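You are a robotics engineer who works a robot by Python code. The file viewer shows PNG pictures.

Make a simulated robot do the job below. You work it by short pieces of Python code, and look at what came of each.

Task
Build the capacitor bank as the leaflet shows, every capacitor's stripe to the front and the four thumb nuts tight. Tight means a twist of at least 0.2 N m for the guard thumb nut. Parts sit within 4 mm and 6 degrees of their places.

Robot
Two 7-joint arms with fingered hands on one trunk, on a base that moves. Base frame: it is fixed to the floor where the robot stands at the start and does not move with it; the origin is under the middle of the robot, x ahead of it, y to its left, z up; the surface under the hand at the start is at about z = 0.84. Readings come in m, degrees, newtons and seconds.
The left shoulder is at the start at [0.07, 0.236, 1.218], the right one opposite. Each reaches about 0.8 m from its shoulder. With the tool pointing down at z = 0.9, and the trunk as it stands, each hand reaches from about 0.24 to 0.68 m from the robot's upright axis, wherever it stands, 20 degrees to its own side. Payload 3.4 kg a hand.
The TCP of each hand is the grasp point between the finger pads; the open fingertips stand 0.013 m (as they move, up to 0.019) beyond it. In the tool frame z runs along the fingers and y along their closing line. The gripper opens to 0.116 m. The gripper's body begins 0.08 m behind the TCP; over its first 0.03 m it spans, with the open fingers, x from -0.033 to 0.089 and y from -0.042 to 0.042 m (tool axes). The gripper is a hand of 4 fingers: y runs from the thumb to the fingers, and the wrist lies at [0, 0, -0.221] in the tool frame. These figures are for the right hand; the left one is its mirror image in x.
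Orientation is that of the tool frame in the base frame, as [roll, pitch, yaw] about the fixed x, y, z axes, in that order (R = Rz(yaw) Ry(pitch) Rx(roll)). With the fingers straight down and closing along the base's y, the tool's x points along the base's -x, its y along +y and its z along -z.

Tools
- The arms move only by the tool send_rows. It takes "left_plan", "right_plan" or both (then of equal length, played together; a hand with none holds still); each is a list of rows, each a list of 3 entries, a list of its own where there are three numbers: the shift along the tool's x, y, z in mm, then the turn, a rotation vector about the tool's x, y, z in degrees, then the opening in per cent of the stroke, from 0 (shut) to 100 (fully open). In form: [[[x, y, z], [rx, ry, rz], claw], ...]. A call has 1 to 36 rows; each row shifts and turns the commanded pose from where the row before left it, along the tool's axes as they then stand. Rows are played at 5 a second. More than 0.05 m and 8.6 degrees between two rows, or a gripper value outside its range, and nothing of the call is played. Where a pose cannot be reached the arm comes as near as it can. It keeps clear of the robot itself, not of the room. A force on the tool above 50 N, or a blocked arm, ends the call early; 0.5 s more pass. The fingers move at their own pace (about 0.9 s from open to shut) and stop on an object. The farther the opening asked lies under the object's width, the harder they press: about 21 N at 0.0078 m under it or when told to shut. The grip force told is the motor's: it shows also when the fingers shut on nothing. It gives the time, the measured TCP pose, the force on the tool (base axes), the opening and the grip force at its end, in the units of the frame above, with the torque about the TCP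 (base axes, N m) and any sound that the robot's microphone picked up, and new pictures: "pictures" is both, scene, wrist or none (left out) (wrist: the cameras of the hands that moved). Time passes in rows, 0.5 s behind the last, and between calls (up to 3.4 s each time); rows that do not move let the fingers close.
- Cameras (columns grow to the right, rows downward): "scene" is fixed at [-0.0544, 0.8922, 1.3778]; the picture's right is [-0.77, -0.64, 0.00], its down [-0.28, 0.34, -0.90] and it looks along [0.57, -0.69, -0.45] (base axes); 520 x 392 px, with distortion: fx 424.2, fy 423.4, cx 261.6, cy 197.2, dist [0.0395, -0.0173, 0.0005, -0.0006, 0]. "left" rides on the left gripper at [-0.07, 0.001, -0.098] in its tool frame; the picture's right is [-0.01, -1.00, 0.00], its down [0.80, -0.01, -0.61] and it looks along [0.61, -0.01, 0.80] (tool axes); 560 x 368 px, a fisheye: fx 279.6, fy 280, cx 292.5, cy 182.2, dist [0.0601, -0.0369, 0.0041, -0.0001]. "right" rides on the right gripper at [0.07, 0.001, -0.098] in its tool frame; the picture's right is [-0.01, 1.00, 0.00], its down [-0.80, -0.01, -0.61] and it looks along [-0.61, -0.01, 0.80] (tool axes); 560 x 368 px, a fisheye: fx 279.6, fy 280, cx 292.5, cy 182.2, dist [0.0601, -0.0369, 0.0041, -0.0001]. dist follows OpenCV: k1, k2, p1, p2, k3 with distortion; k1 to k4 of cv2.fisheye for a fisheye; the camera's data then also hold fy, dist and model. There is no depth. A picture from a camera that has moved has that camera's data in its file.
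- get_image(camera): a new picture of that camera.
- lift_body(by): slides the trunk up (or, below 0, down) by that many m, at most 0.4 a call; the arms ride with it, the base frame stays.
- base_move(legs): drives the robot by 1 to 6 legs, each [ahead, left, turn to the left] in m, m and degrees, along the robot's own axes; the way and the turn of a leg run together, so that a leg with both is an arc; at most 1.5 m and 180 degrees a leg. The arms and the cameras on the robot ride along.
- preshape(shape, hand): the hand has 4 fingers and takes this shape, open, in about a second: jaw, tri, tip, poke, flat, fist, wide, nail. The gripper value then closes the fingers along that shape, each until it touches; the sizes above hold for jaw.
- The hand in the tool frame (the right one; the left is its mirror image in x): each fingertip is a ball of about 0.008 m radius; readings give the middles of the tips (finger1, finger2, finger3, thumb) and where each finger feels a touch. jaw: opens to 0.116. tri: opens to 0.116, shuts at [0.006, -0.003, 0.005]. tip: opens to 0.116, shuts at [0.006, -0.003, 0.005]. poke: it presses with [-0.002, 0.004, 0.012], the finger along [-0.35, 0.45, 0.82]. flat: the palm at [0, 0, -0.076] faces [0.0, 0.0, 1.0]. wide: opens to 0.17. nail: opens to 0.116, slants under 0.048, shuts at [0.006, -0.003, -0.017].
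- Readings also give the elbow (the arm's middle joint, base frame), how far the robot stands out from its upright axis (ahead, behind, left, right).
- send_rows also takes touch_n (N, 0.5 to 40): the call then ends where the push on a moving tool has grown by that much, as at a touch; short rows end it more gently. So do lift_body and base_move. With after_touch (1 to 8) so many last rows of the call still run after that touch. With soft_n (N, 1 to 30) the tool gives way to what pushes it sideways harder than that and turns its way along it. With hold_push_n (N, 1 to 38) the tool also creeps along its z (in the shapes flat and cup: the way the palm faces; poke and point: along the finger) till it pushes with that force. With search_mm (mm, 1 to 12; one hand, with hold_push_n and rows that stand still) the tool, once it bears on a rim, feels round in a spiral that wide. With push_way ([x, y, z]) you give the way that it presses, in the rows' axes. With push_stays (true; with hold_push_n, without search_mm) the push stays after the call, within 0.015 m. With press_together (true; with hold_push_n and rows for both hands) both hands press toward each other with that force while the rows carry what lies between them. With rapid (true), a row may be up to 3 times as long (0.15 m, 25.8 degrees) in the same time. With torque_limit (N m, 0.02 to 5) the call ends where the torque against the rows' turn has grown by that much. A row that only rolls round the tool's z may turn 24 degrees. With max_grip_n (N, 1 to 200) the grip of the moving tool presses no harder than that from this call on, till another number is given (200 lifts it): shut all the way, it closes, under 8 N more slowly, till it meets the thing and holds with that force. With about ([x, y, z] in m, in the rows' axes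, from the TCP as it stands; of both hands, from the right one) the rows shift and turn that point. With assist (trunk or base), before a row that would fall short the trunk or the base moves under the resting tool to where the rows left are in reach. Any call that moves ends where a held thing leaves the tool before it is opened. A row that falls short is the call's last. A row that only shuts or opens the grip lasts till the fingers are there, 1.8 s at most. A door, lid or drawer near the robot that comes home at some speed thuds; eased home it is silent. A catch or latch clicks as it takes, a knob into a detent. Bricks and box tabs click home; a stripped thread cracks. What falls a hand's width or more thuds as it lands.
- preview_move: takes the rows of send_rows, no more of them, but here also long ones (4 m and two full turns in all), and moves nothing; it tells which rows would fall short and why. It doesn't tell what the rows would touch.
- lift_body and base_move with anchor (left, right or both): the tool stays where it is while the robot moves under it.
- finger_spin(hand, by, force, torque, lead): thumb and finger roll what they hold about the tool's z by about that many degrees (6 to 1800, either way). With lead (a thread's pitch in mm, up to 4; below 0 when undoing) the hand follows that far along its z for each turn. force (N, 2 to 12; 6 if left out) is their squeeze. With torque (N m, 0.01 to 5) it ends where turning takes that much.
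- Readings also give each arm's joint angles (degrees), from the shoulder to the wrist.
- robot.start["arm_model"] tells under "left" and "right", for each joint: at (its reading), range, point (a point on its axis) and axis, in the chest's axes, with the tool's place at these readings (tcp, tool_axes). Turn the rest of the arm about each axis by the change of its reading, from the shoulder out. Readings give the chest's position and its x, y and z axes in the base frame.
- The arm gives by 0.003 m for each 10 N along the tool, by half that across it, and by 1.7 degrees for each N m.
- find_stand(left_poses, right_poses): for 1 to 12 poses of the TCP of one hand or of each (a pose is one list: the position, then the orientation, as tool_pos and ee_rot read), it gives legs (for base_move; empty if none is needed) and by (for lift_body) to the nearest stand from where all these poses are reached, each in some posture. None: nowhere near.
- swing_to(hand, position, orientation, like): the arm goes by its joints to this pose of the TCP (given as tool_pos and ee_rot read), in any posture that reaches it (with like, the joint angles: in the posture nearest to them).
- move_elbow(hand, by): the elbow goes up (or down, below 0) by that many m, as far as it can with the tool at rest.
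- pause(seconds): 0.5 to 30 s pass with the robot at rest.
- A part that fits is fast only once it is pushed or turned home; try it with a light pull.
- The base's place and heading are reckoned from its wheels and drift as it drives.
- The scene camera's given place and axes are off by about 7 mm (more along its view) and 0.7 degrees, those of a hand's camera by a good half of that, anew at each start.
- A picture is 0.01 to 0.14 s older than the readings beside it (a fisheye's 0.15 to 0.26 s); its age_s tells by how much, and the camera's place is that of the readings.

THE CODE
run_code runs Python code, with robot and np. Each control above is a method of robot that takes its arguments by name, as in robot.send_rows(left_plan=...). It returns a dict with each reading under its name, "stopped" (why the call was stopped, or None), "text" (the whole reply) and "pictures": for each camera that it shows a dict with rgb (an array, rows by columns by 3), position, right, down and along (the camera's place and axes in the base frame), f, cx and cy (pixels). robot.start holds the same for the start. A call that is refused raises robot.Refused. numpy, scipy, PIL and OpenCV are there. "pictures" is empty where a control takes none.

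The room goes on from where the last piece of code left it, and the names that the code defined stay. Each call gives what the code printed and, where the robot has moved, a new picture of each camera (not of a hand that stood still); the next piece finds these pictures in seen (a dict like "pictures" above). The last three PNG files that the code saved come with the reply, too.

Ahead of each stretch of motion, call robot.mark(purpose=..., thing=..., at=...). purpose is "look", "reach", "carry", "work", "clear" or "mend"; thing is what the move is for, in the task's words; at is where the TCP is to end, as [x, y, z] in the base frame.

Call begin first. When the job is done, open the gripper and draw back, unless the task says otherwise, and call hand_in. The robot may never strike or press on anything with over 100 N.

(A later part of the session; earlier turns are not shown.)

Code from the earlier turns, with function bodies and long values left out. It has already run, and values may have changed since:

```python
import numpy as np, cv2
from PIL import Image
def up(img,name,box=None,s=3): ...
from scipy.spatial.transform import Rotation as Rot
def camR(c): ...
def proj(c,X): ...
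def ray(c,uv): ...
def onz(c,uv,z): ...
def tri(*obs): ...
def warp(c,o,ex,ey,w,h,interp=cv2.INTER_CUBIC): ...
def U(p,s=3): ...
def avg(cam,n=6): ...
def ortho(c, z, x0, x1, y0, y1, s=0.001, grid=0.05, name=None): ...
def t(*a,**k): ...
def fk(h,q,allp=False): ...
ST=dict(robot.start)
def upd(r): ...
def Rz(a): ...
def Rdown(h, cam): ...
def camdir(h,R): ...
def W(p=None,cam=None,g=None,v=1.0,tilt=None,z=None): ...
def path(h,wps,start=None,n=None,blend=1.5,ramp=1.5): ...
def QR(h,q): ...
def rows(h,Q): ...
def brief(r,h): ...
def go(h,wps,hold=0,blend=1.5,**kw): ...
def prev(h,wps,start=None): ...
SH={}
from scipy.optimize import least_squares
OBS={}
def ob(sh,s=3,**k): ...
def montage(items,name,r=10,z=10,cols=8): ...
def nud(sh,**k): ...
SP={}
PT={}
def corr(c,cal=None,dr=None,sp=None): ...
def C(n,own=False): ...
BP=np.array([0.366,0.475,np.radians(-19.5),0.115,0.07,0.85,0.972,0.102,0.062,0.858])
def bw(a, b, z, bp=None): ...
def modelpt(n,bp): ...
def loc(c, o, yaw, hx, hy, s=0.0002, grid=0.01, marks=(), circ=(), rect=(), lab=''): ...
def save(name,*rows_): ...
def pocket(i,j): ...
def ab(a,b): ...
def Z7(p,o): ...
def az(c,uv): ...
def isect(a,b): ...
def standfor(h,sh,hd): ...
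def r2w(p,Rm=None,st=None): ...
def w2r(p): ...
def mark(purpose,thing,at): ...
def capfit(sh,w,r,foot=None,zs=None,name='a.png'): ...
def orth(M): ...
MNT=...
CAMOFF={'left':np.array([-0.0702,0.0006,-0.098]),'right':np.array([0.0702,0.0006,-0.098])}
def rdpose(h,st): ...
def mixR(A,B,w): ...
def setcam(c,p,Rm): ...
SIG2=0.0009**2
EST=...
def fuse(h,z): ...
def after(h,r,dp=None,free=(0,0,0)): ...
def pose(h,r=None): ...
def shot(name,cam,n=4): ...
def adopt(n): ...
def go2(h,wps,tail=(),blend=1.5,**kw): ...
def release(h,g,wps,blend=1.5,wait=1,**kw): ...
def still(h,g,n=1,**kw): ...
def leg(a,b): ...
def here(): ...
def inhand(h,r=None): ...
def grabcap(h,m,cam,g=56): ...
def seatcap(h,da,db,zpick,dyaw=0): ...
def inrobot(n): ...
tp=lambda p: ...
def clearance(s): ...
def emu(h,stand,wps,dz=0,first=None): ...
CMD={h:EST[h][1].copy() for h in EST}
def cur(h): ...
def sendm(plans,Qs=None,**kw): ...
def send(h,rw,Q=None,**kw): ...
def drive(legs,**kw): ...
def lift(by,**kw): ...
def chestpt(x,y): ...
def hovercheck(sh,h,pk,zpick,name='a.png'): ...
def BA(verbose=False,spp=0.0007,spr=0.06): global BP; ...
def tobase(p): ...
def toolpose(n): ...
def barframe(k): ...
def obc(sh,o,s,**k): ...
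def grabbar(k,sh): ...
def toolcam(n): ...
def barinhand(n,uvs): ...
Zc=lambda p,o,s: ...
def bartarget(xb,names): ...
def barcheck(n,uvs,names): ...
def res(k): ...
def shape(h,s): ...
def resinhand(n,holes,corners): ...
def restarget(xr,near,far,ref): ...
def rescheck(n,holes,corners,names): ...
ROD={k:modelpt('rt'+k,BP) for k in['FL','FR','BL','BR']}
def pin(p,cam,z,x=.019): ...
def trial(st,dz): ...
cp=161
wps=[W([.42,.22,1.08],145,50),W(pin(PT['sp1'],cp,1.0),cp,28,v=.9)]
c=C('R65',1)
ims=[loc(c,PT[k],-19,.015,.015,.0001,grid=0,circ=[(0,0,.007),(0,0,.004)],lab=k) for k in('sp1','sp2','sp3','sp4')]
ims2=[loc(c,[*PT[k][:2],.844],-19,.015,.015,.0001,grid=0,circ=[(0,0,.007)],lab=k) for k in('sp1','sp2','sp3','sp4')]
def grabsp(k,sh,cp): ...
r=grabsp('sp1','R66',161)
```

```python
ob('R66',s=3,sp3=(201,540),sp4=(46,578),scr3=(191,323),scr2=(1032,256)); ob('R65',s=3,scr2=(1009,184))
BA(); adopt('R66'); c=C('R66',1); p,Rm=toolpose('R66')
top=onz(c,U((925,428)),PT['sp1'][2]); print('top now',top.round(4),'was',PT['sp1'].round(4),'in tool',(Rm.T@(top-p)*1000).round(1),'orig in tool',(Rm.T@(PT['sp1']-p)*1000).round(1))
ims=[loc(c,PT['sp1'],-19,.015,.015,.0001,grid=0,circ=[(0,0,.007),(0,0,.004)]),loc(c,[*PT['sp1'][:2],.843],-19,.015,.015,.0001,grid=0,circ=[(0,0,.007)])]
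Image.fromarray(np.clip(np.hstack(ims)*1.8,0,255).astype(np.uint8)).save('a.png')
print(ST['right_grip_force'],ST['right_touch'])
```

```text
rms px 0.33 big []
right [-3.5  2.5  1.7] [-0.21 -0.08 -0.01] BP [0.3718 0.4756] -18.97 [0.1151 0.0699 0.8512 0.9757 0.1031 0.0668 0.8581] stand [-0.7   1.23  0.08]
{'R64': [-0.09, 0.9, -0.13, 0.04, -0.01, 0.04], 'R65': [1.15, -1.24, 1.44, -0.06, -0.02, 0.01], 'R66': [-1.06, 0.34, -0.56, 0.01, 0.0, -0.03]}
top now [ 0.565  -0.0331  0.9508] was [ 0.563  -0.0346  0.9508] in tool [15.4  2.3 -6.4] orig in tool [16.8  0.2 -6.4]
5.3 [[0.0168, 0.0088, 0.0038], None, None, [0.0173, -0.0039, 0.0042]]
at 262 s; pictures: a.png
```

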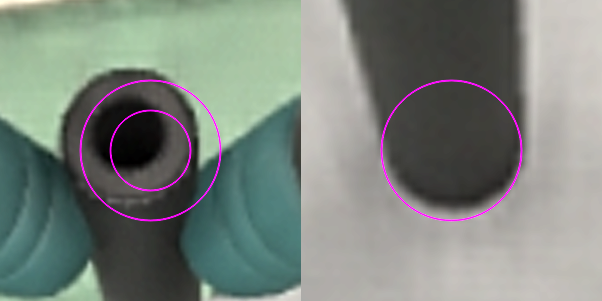

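```python
mark('carry','spacer',pin(ROD['BL'],161,.953))
r=go2('right',[W(z=.96,v=.2),W(z=1.0,v=.5)],blend=1); print(r['right_fingertips'])
shot('R67','right'); shot('S67','scene'); up(SH['R67']['rgb'],'a.png'); up(SH['S67']['rgb'],'b.png',(270,100,370,215),9)
```

```text
right t 264.1 stop None pos [ 0.5788 -0.0401  1.0002] cam 161.1 tilt [ 0.06 -0.02] F [1.4, 0.2, 0.2] T [0.01, 0.01, -0.02] w 0.0057 gf 9.4 q [69.0, 77.6, -82.9, 74.9, 89.2, -75.8, -57.7]
    right_touch: [[0.017, 0.0081, 0.004], -, -, [0.0172, -0.0041, 0.0037]] | right joints allow a turn about the tool's z of: [230.0, -110.0]
[[0.0192, 0.0142, 0.0034], [-0.0188, 0.0047, 0.0037], [-0.019, -0.0075, 0.003], [0.0188, -0.0106, 0.0043]]
at 264 s; pictures: scene, right, a.png, b.png
```

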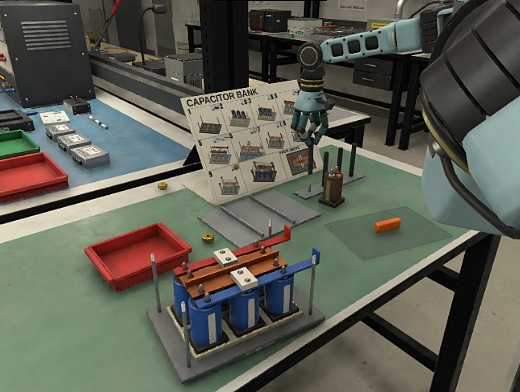

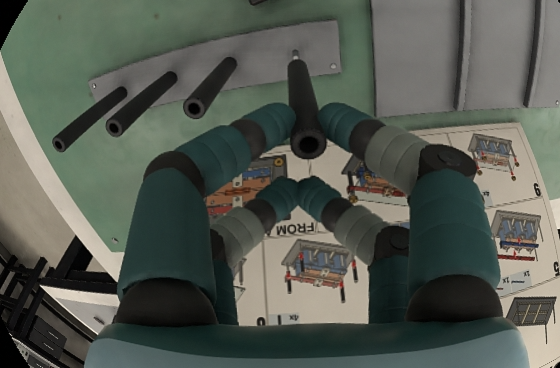

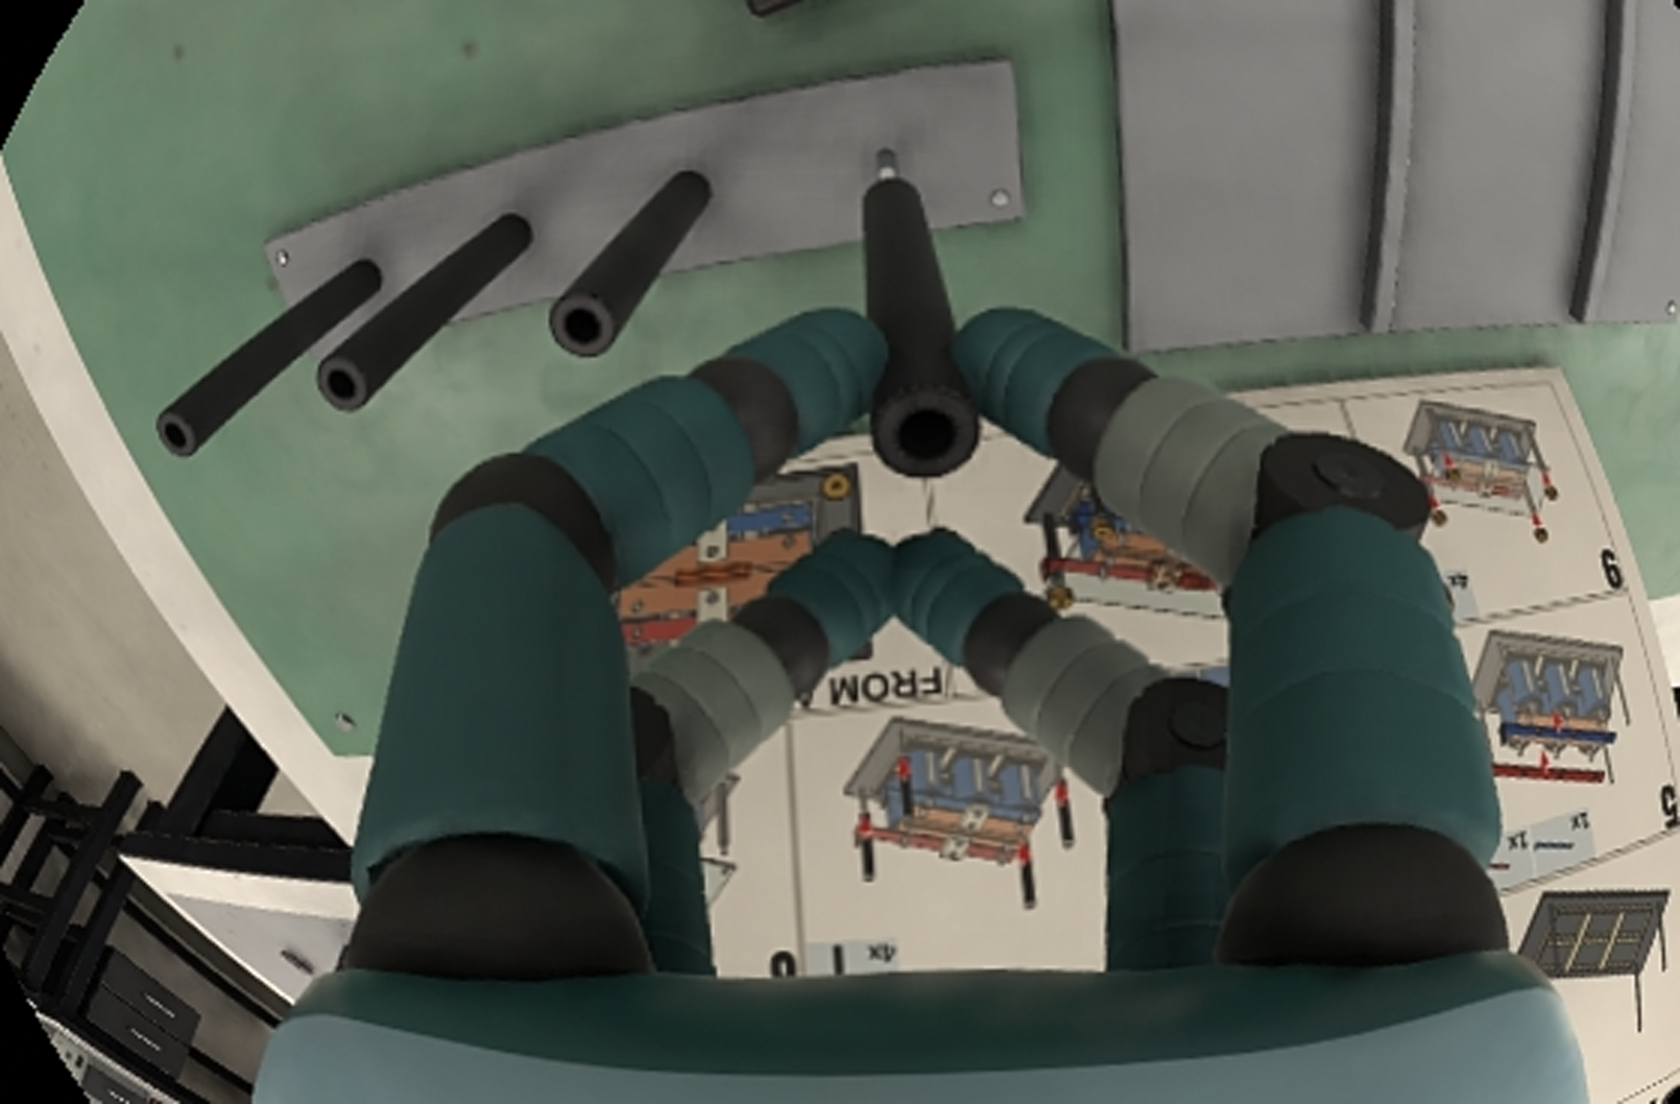

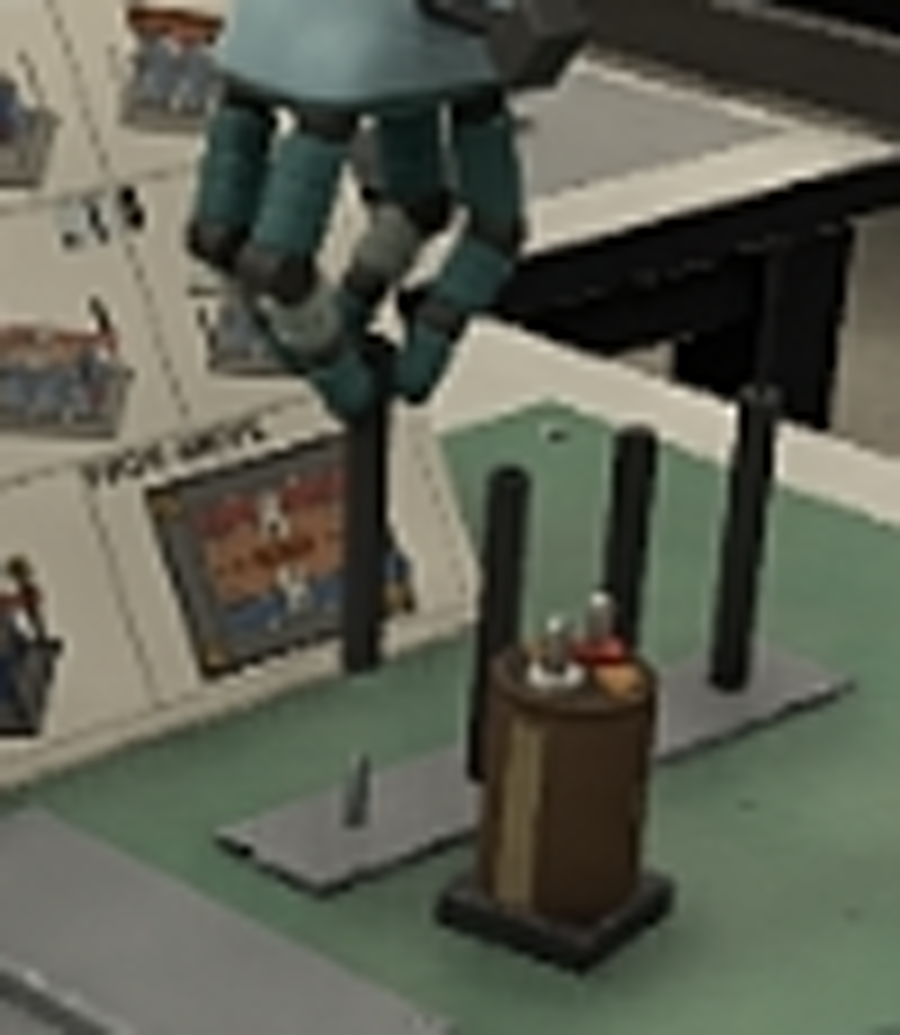

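```python
from scipy.ndimage import map_coordinates,gaussian_filter
def edgefit(img,P,N,rad=2.5,sign=1):
    ts=np.arange(-rad,rad+.01,.1); S=P[:,None,:]+ts[None,:,None]*N[:,None,:]
    v=map_coordinates(img,[S[...,1],S[...,0]],order=3,mode='nearest'); g=sign*np.gradient(v,axis=1); g=np.maximum(g,0)
    k=g.argmax(1); w=g**2*(np.abs(np.arange(len(ts))[None]-k[:,None])<=10); return (w*ts).sum(1)/(w.sum(1)+1e-9),g.max(1)*10
def tubesil(c,x,zt,L=.108,R=.007):
    top=np.array([x[0],x[1],zt]); bot=np.array([x[2],x[3],zt+L]); P=[];Cn=[]
    v=(bot-c['position'])[:2]; d=np.linalg.norm(v); a0=np.arctan2(v[1],v[0]); at=np.arccos(R/d)
    for a in np.linspace(-at,at,15): P.append(bot+R*np.array([np.cos(a0+np.pi+a),np.sin(a0+np.pi+a),0])); Cn.append(bot)
    for s in np.linspace(.05,.62,10):
        m=bot+(top-bot)*s
        for a in(-at,at): P.append(m+R*np.array([np.cos(a0+np.pi+a),np.sin(a0+np.pi+a),0])); Cn.append(m)
    P=np.array(P);Cn=np.array(Cn); uv=proj(c,P); n=proj(c,Cn+(P-Cn)*1.05)-uv; return uv,n/np.linalg.norm(n,axis=1)[:,None]
def tubeinhand(n,top3,zt=-.0064,bot0=(.017,0),show='a.png'):
    c=toolcam(n); img=(SH[n]['rgb'].astype(float)/255).mean(2)**1.0
    t=onz(c,U(top3),zt); x=np.r_[t[:2],bot0]
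    for it in range(5):
        uv,N=tubesil(c,x,zt); o,g=edgefit(img,uv,N,3 if it<2 else 1.5); tgt=uv+o[:,None]*N; w=np.minimum(g/np.median(g),1)
        s=least_squares(lambda y:w*(((tubesil(c,np.r_[t[:2],y[:2]],zt)[0]-tgt)*N).sum(1)+y[2]*1000),[*x[2:],0],x_scale=.001,loss='soft_l1',f_scale=.2); x[2:]=s.x[:2]
    print('tube top',(t*1000).round(1),'bottom',(x[2:]*1000).round(1),'edge bias px',round(s.x[2]*1000,2),'rms',s.fun.std().round(2))
    if show:
        x0,y0,S=270,35,8; im=cv2.resize(np.clip(SH[n]['rgb'][y0:y0+130,x0:x0+70]*1.5,0,255).astype(np.uint8),None,fx=S,fy=S,interpolation=cv2.INTER_CUBIC)
        a=np.linspace(0,2*np.pi,25); cir=lambda r:proj(c,t+r*np.c_[np.cos(a),np.sin(a),0*a])
        for q in np.vstack([tubesil(c,x,zt)[0],cir(.007),cir(.004)]): cv2.circle(im,tuple(int(round(v)) for v in (q-[x0,y0]+.5)*S-.5),1,(255,0,255),-1)
        Image.fromarray(im).save(show)
    return t,np.r_[x[2:],zt+.108]
t0,b0=tubeinhand('R66',(925,428),show=None)
tt,tb=tubeinhand('R67',(926,431))
```

```text
tube top [15.4  2.3 -6.4] bottom [15.8 -0.5] edge bias px 0.04 rms 0.16
tube top [15.   2.4 -6.4] bottom [15.7 -0.6] edge bias px -0.05 rms 0.14
at 264 s; pictures: a.png
```

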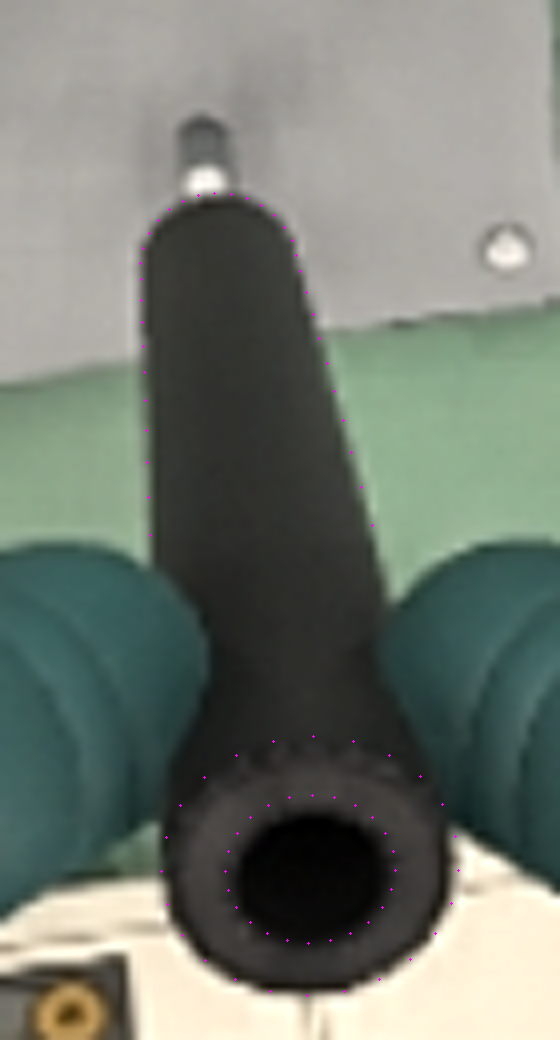

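```python
def tubetarget(tt,tb,rod,cam,gap):
    d=Rdown('right',cam)@(tb-tt); d/=np.linalg.norm(d); ax=np.cross(d,[0,0,-1.]); tl=np.degrees(ax[:2]); Rm=Rot.from_rotvec(ax).as_matrix()@Rdown('right',cam)
    return modelpt('rt'+rod,BP)+[0,0,gap]-Rm@tb,tl
p,tl=tubetarget(tt,tb,'BL',161,.008); print(p,tl)
wps=[W([.57,.0,1.07],v=.8),W([.53,.30,1.11],v=.9),W([p[0],p[1],1.105],161,tilt=tl,v=.8),W(z=p[2],v=.3)]
r=go2('right',wps,blend=2); print(r['right_elbow'],r['right_fingertips'])
shot('R68','right'); shot('S68','scene'); up(SH['R68']['rgb'],'a.png'); up(SH['S68']['rgb'],'b.png',(115,170,195,280),10)
```

```text
[0.48888382 0.55471741 1.08536959] [ 1.36716433 -0.87881386]
   !! reading off the plan by [  23.3 -133.7   23.9]
right t 267.9 stop stopped in row 17 (right hand): the held thing left the tool; the commanded pose is now the measured one pos [0.5123 0.421  1.1093] cam 161.0 tilt [ 0.44 -0.26] F [-1.1, -1.0, 0.9] T [0.08, 0.01, 0.02] w 0.0 gf 4.0 q [87.9, 25.3, -84.6, 84.9, 87.5, -94.0, 4.7]
    right joints allow a turn about the tool's z of: [170.0, -170.0] | heard: thud | stopped in row 17 (right hand): the held thing left the tool; the commanded pose is now the measured one
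[0.4079, 0.1325, 1.3082] [[0.0199, 0.0076, 0.0053], [-0.0193, 0.006, 0.0048], [-0.0197, -0.0083, 0.0056], [0.0196, -0.006, 0.0056]]
at 268 s; pictures: scene, right, a.png, b.png
```

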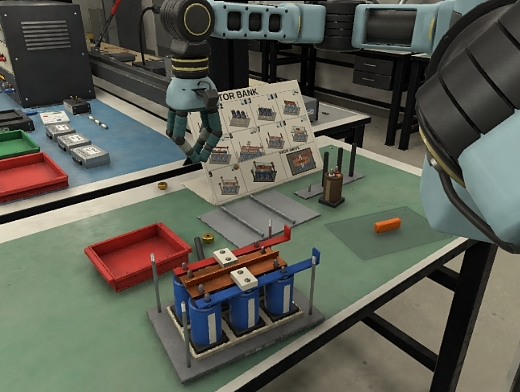

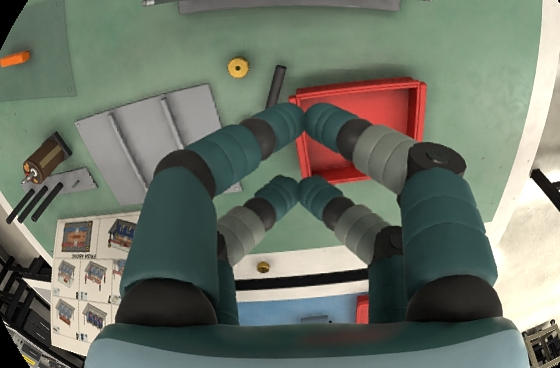

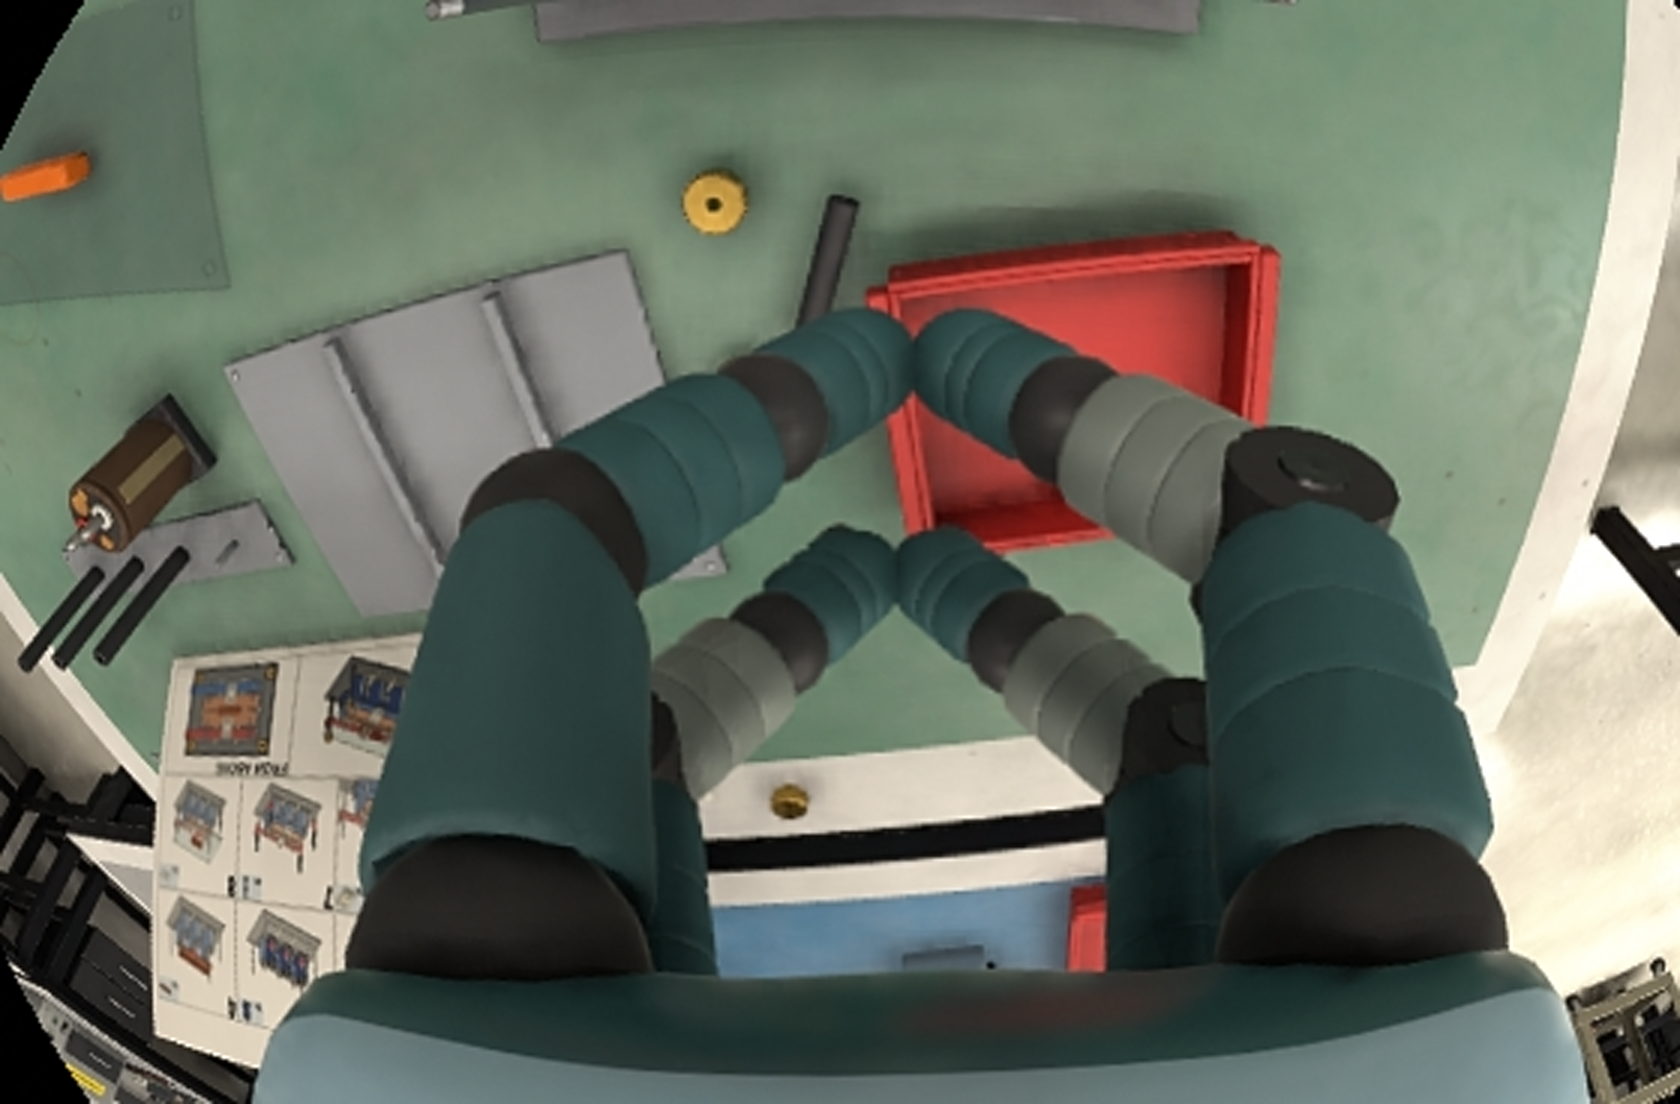

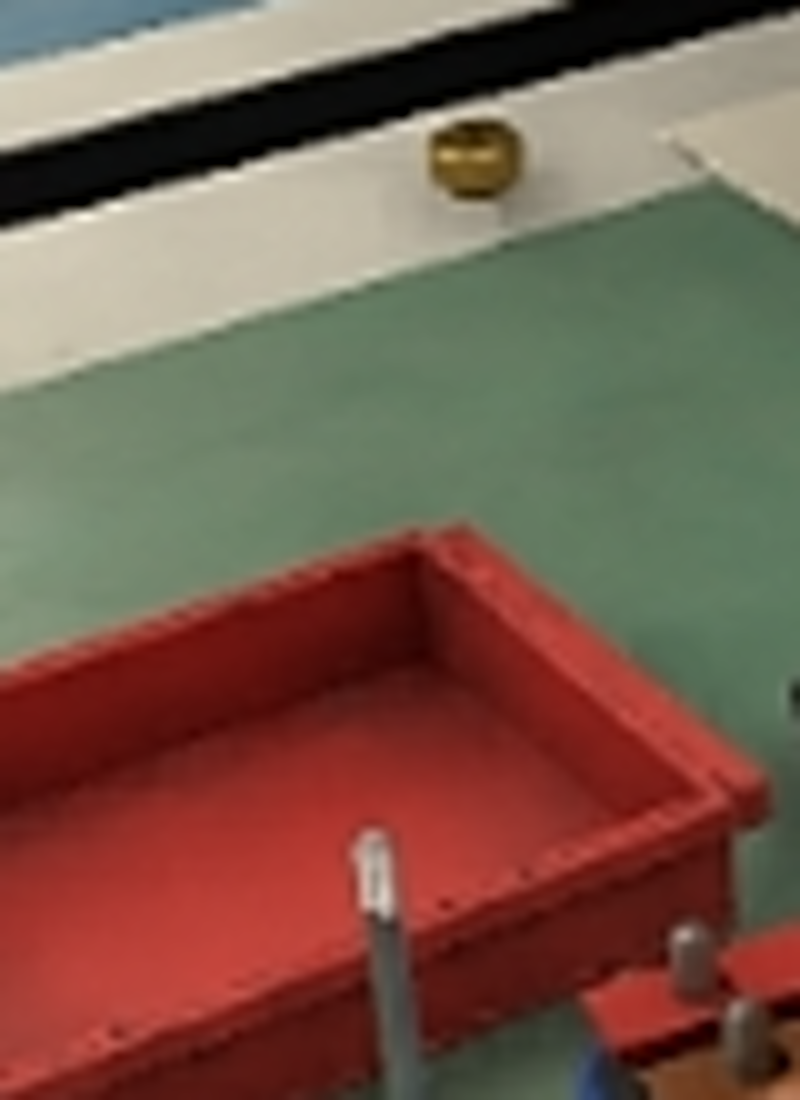

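```python
shot('R69','right',6); shot('S69','scene',8)
up(SH['S69']['rgb'],'b.png',(170,210,240,270),14)
ob('R69',s=3,n1=(713,204),rtBR=(433,9),n4=(789,806),gh=(209,267),scr1=(236,376))
BA(); adopt('R69')
c=C('R69',1); s=C('S69')
a=loc(c,[.56,.36,.848],0,.09,.09,.00025); b=loc(s,[.56,.36,.848],0,.09,.09,.00025)
Image.fromarray(np.hstack([a,b])).save('a.png')
print(cur('right'))
```

```text
rms px 0.4 big [(('R69', 'n1'), [3.1, -0.9]), (('R69', 'rtBR'), [4.7, -2.8]), (('R69', 'n4'), [1.5, 1.1])]
right [-3.4  2.4  1.8] [-0.21 -0.09  0.01] BP [0.3718 0.4754] -18.98 [0.1152 0.07   0.8512 0.9756 0.1031 0.0669 0.858 ] stand [-1.97  3.54  0.15]
{'R65': [1.24, -3.15, 2.05, -0.09, -0.02, 0.01], 'R66': [-0.98, -1.07, 0.06, -0.04, 0.0, -0.03], 'R69': [-1.11, 5.65, -0.99, 0.2, -0.0, 0.02]}
[  0.51020165   0.42944077   1.10775358 161.05410555   0.44044537
  -0.25691949   0.        ]
at 268 s; pictures: b.png, a.png
```

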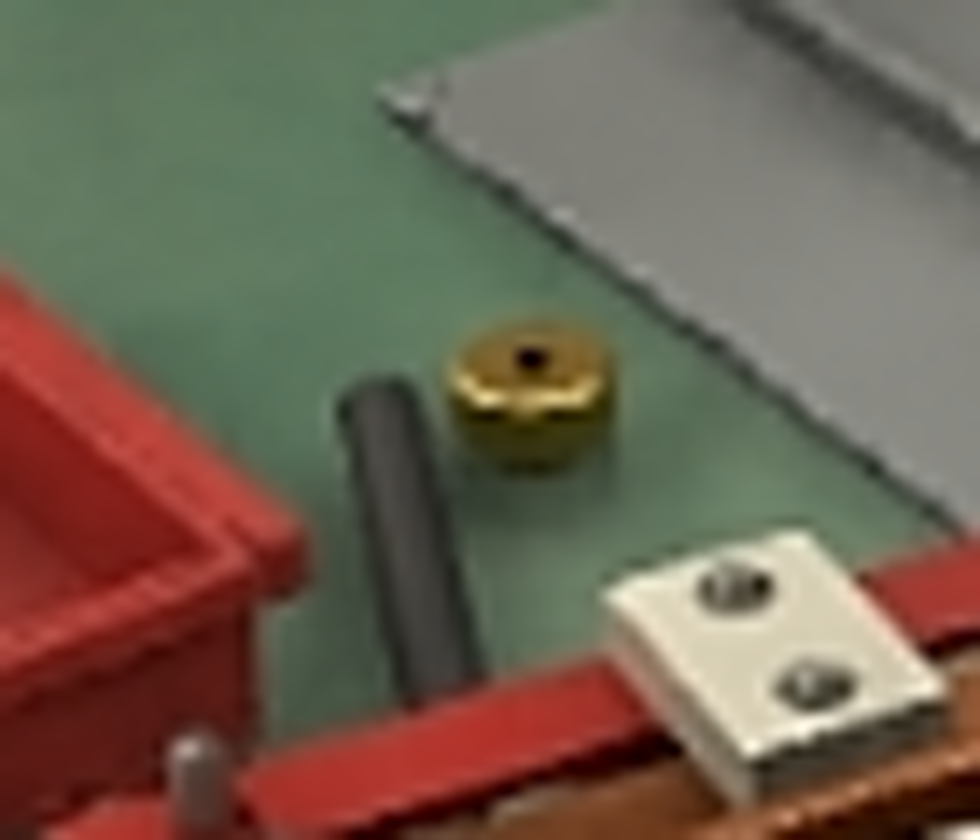

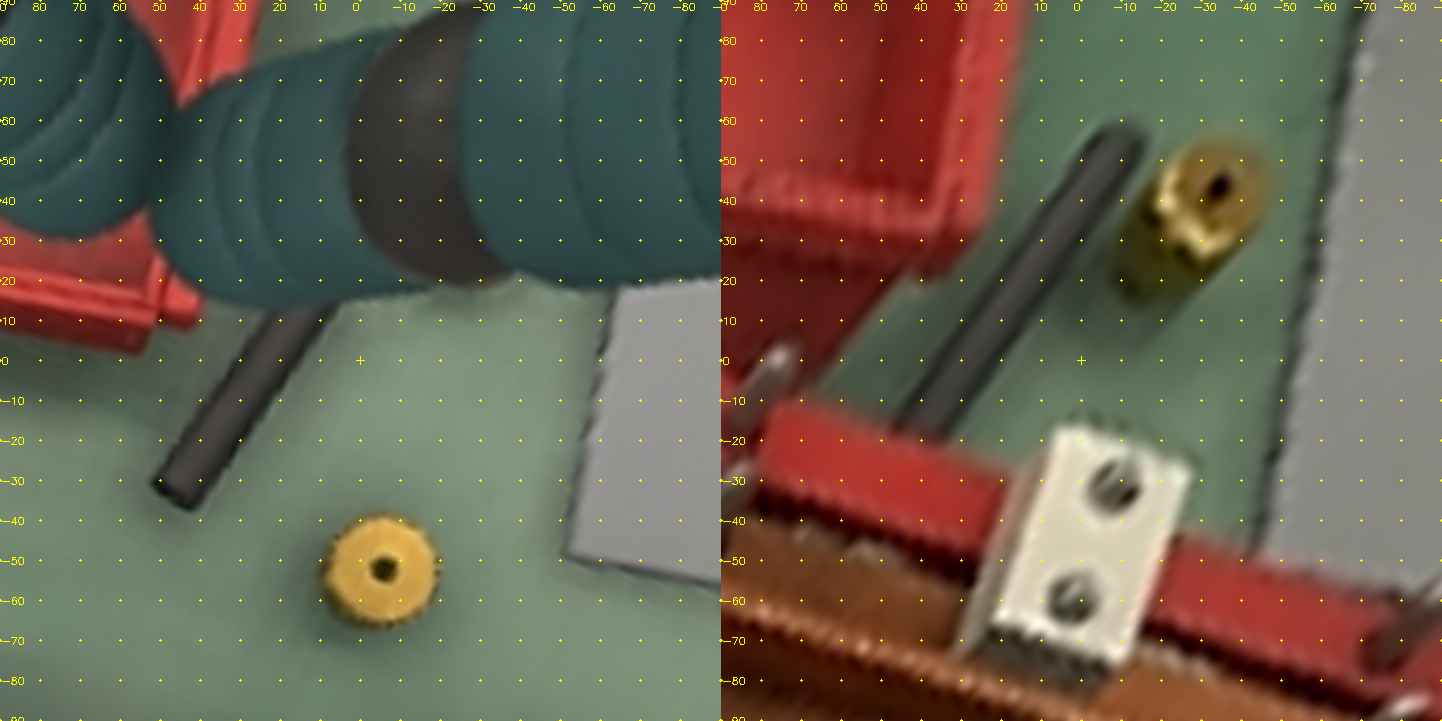

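```python
for k in [k for k in OBS if k[0]=='R69']: OBS.pop(k)
SP.pop('R69',None)
c=robot.get_image(camera='right')['pictures']['right']; Rm=orth(camR(c))@MNT['right'].T; p=np.array(c['position'])-Rm@CAMOFF['right']
print(p,EST['right'][0],ST['right_tool_pos'])
EST['right']=[p,Rm,np.full(3,SIG2),True]; CMD['right']=Rm.copy()
shot('R70','right',6); up(SH['R70']['rgb'],'b.png')
BA()
c=C('R70'); 
for k in['n1','n4','gh','scr1']: print(k,(proj(c,PT[k])*3+1).round())
print((proj(c,modelpt('rtBR',BP))*3+1).round(),cur('right'))
```

```text
[0.51379765 0.41774961 1.10835052] [0.5123707  0.42452461 1.10775358] [0.5131, 0.4191, 1.1093]
rms px 0.33 big []
right [-3.5  2.5  1.7] [-0.21 -0.08 -0.01] BP [0.3718 0.4756] -18.97 [0.1151 0.0699 0.8512 0.9757 0.1031 0.0668 0.8581] stand [-0.7   1.23  0.08]
{'R64': [-0.09, 0.9, -0.13, 0.04, -0.01, 0.04], 'R65': [1.15, -1.24, 1.44, -0.06, -0.02, 0.01], 'R66': [-1.06, 0.34, -0.56, 0.01, 0.0, -0.03]}
n1 [745. 186.]
n4 [808. 803.]
gh [220. 253.]
scr1 [247. 364.]
[476. -26.] [  0.51301409   0.41965386   1.10835052 160.90726806   0.27243675
  -0.22568245   0.        ]
at 268 s; pictures: b.png
```

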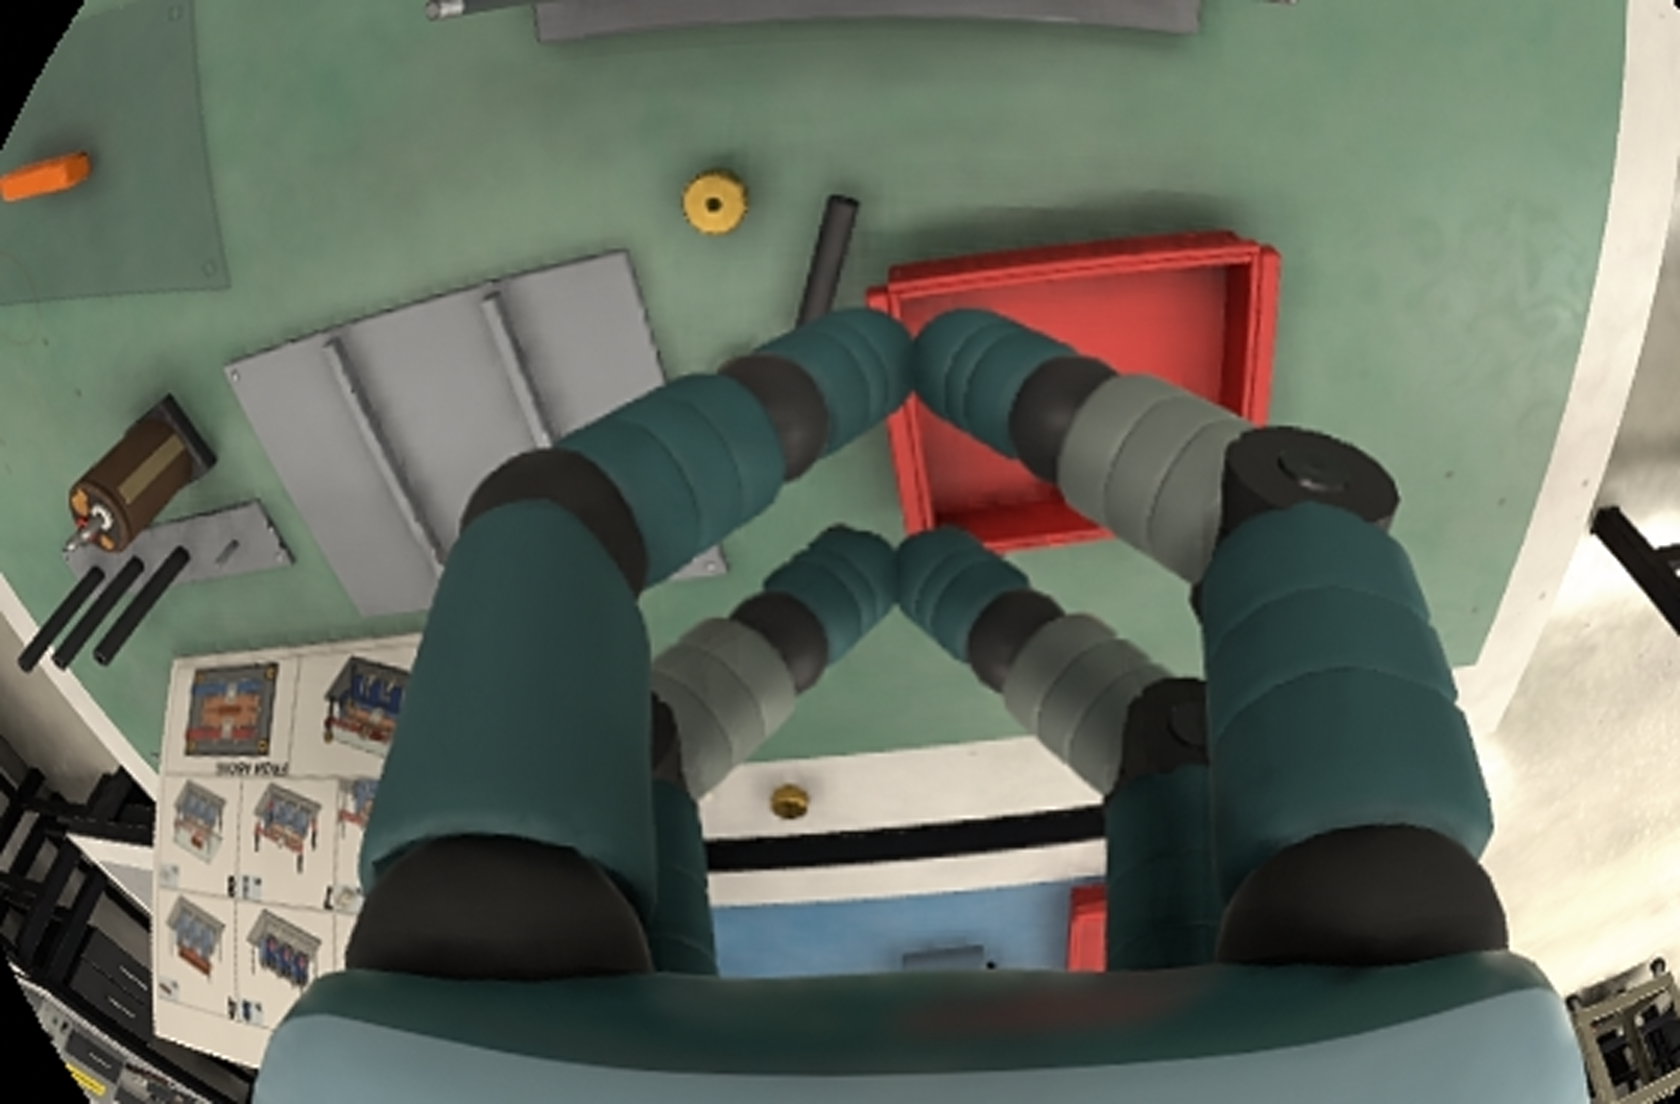

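```python
r=upd(robot.pause(seconds=1)); after('right',r); CMD['right']=EST['right'][1].copy(); brief(r,'right')
shot('R71','right',6); shot('S71','scene',8); up(SH['R71']['rgb'],'b.png')
c=C('R71'); 
for k in['n1','n4','gh','scr1']: print(k,(proj(c,PT[k])*3+1).round())
up(SH['S71']['rgb'],'a.png',(170,210,240,270),14)
```

```text
right t 268.9 stop None pos [0.5114 0.4216 1.1083] cam 161.1 tilt [ 0.16 -0.16] F [-0.7, 0.0, 0.4] T [0.02, 0.0, -0.03] w 0.0 gf 9.5 q [87.9, 25.4, -84.6, 84.9, 87.5, -94.1, 4.7]
    right_mean force: [-0.19, 0.06, -0.04]
n1 [745. 189.]
n4 [806. 806.]
gh [220. 254.]
scr1 [247. 364.]
at 269 s; pictures: scene, b.png, a.png
```

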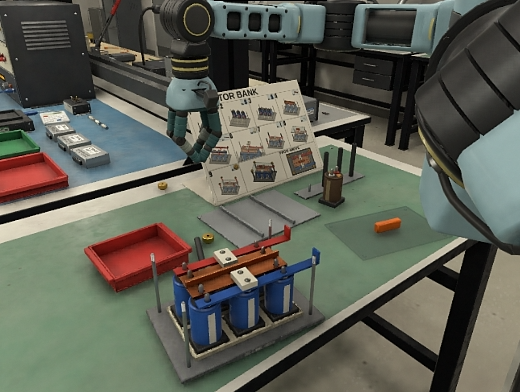

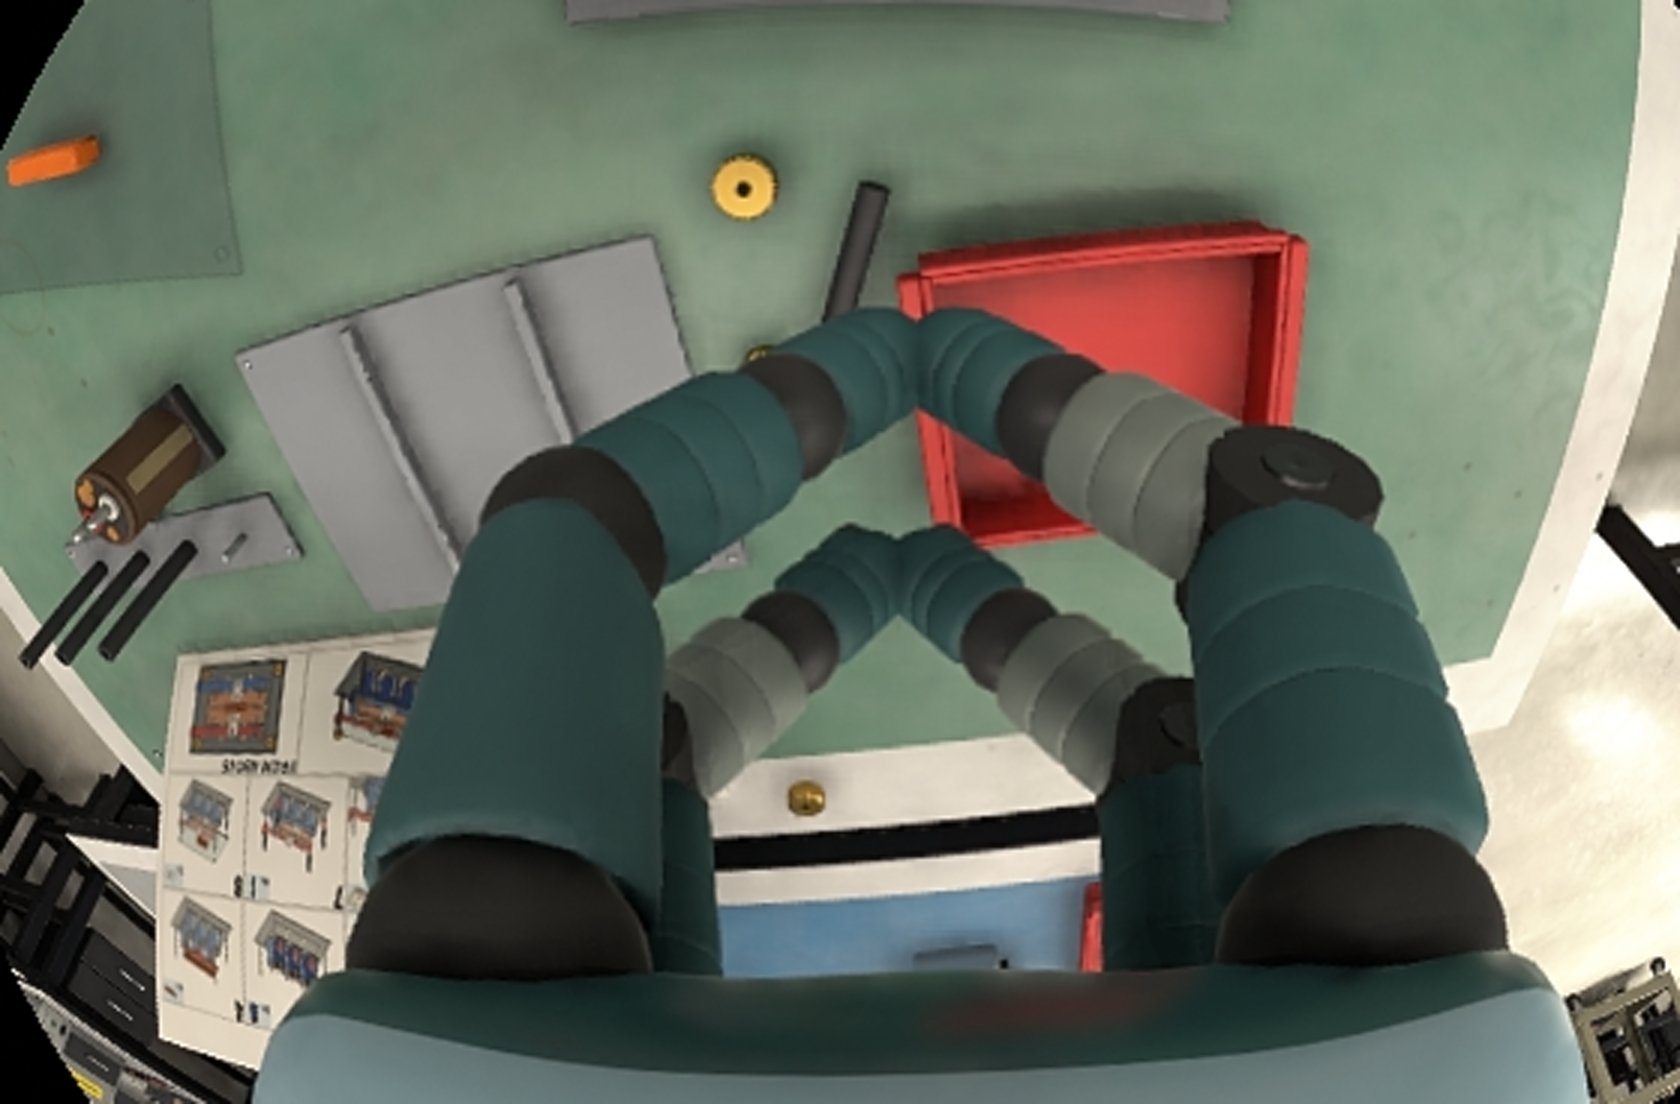

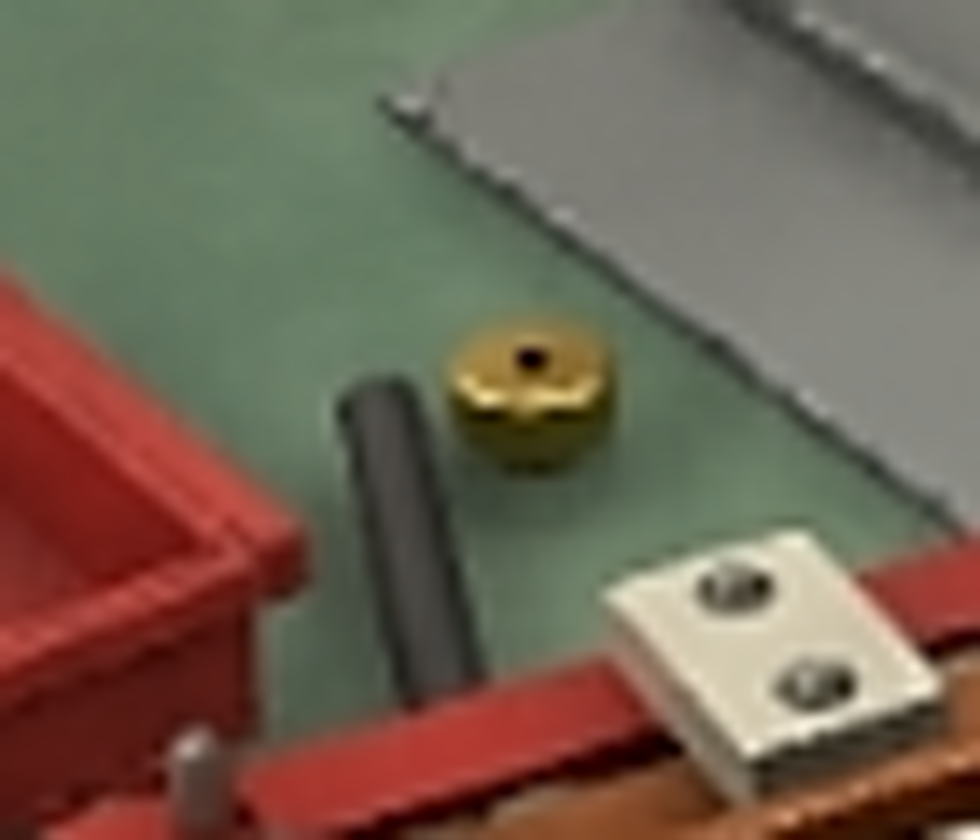

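```python
ob('R71',s=3,n1=(743,189),gh=(222,254),scr1=(248,365),scr2=(289,549))
BA(); adopt('R71')
up(SH['R71']['rgb'],'a.png',(230,45,330,125),12)
up(SH['R63']['rgb'],'b.png',(240,255,340,330),12)
up(SH['R50']['rgb'],'c.png',(0,105,110,185),11)
```

```text
rms px 0.33 big []
right [-3.5  2.5  1.7] [-0.21 -0.09 -0.01] BP [0.3718 0.4756] -18.97 [0.1151 0.0699 0.8512 0.9757 0.1031 0.0668 0.8581] stand [-0.69  1.45  0.07]
{'R65': [1.17, -1.31, 1.44, -0.06, -0.02, 0.01], 'R66': [-1.04, 0.29, -0.56, 0.01, 0.01, -0.02], 'R71': [-0.02, 0.27, 0.36, -0.01, 0.0, -0.01]}
at 269 s; pictures: a.png, b.png, c.png
```

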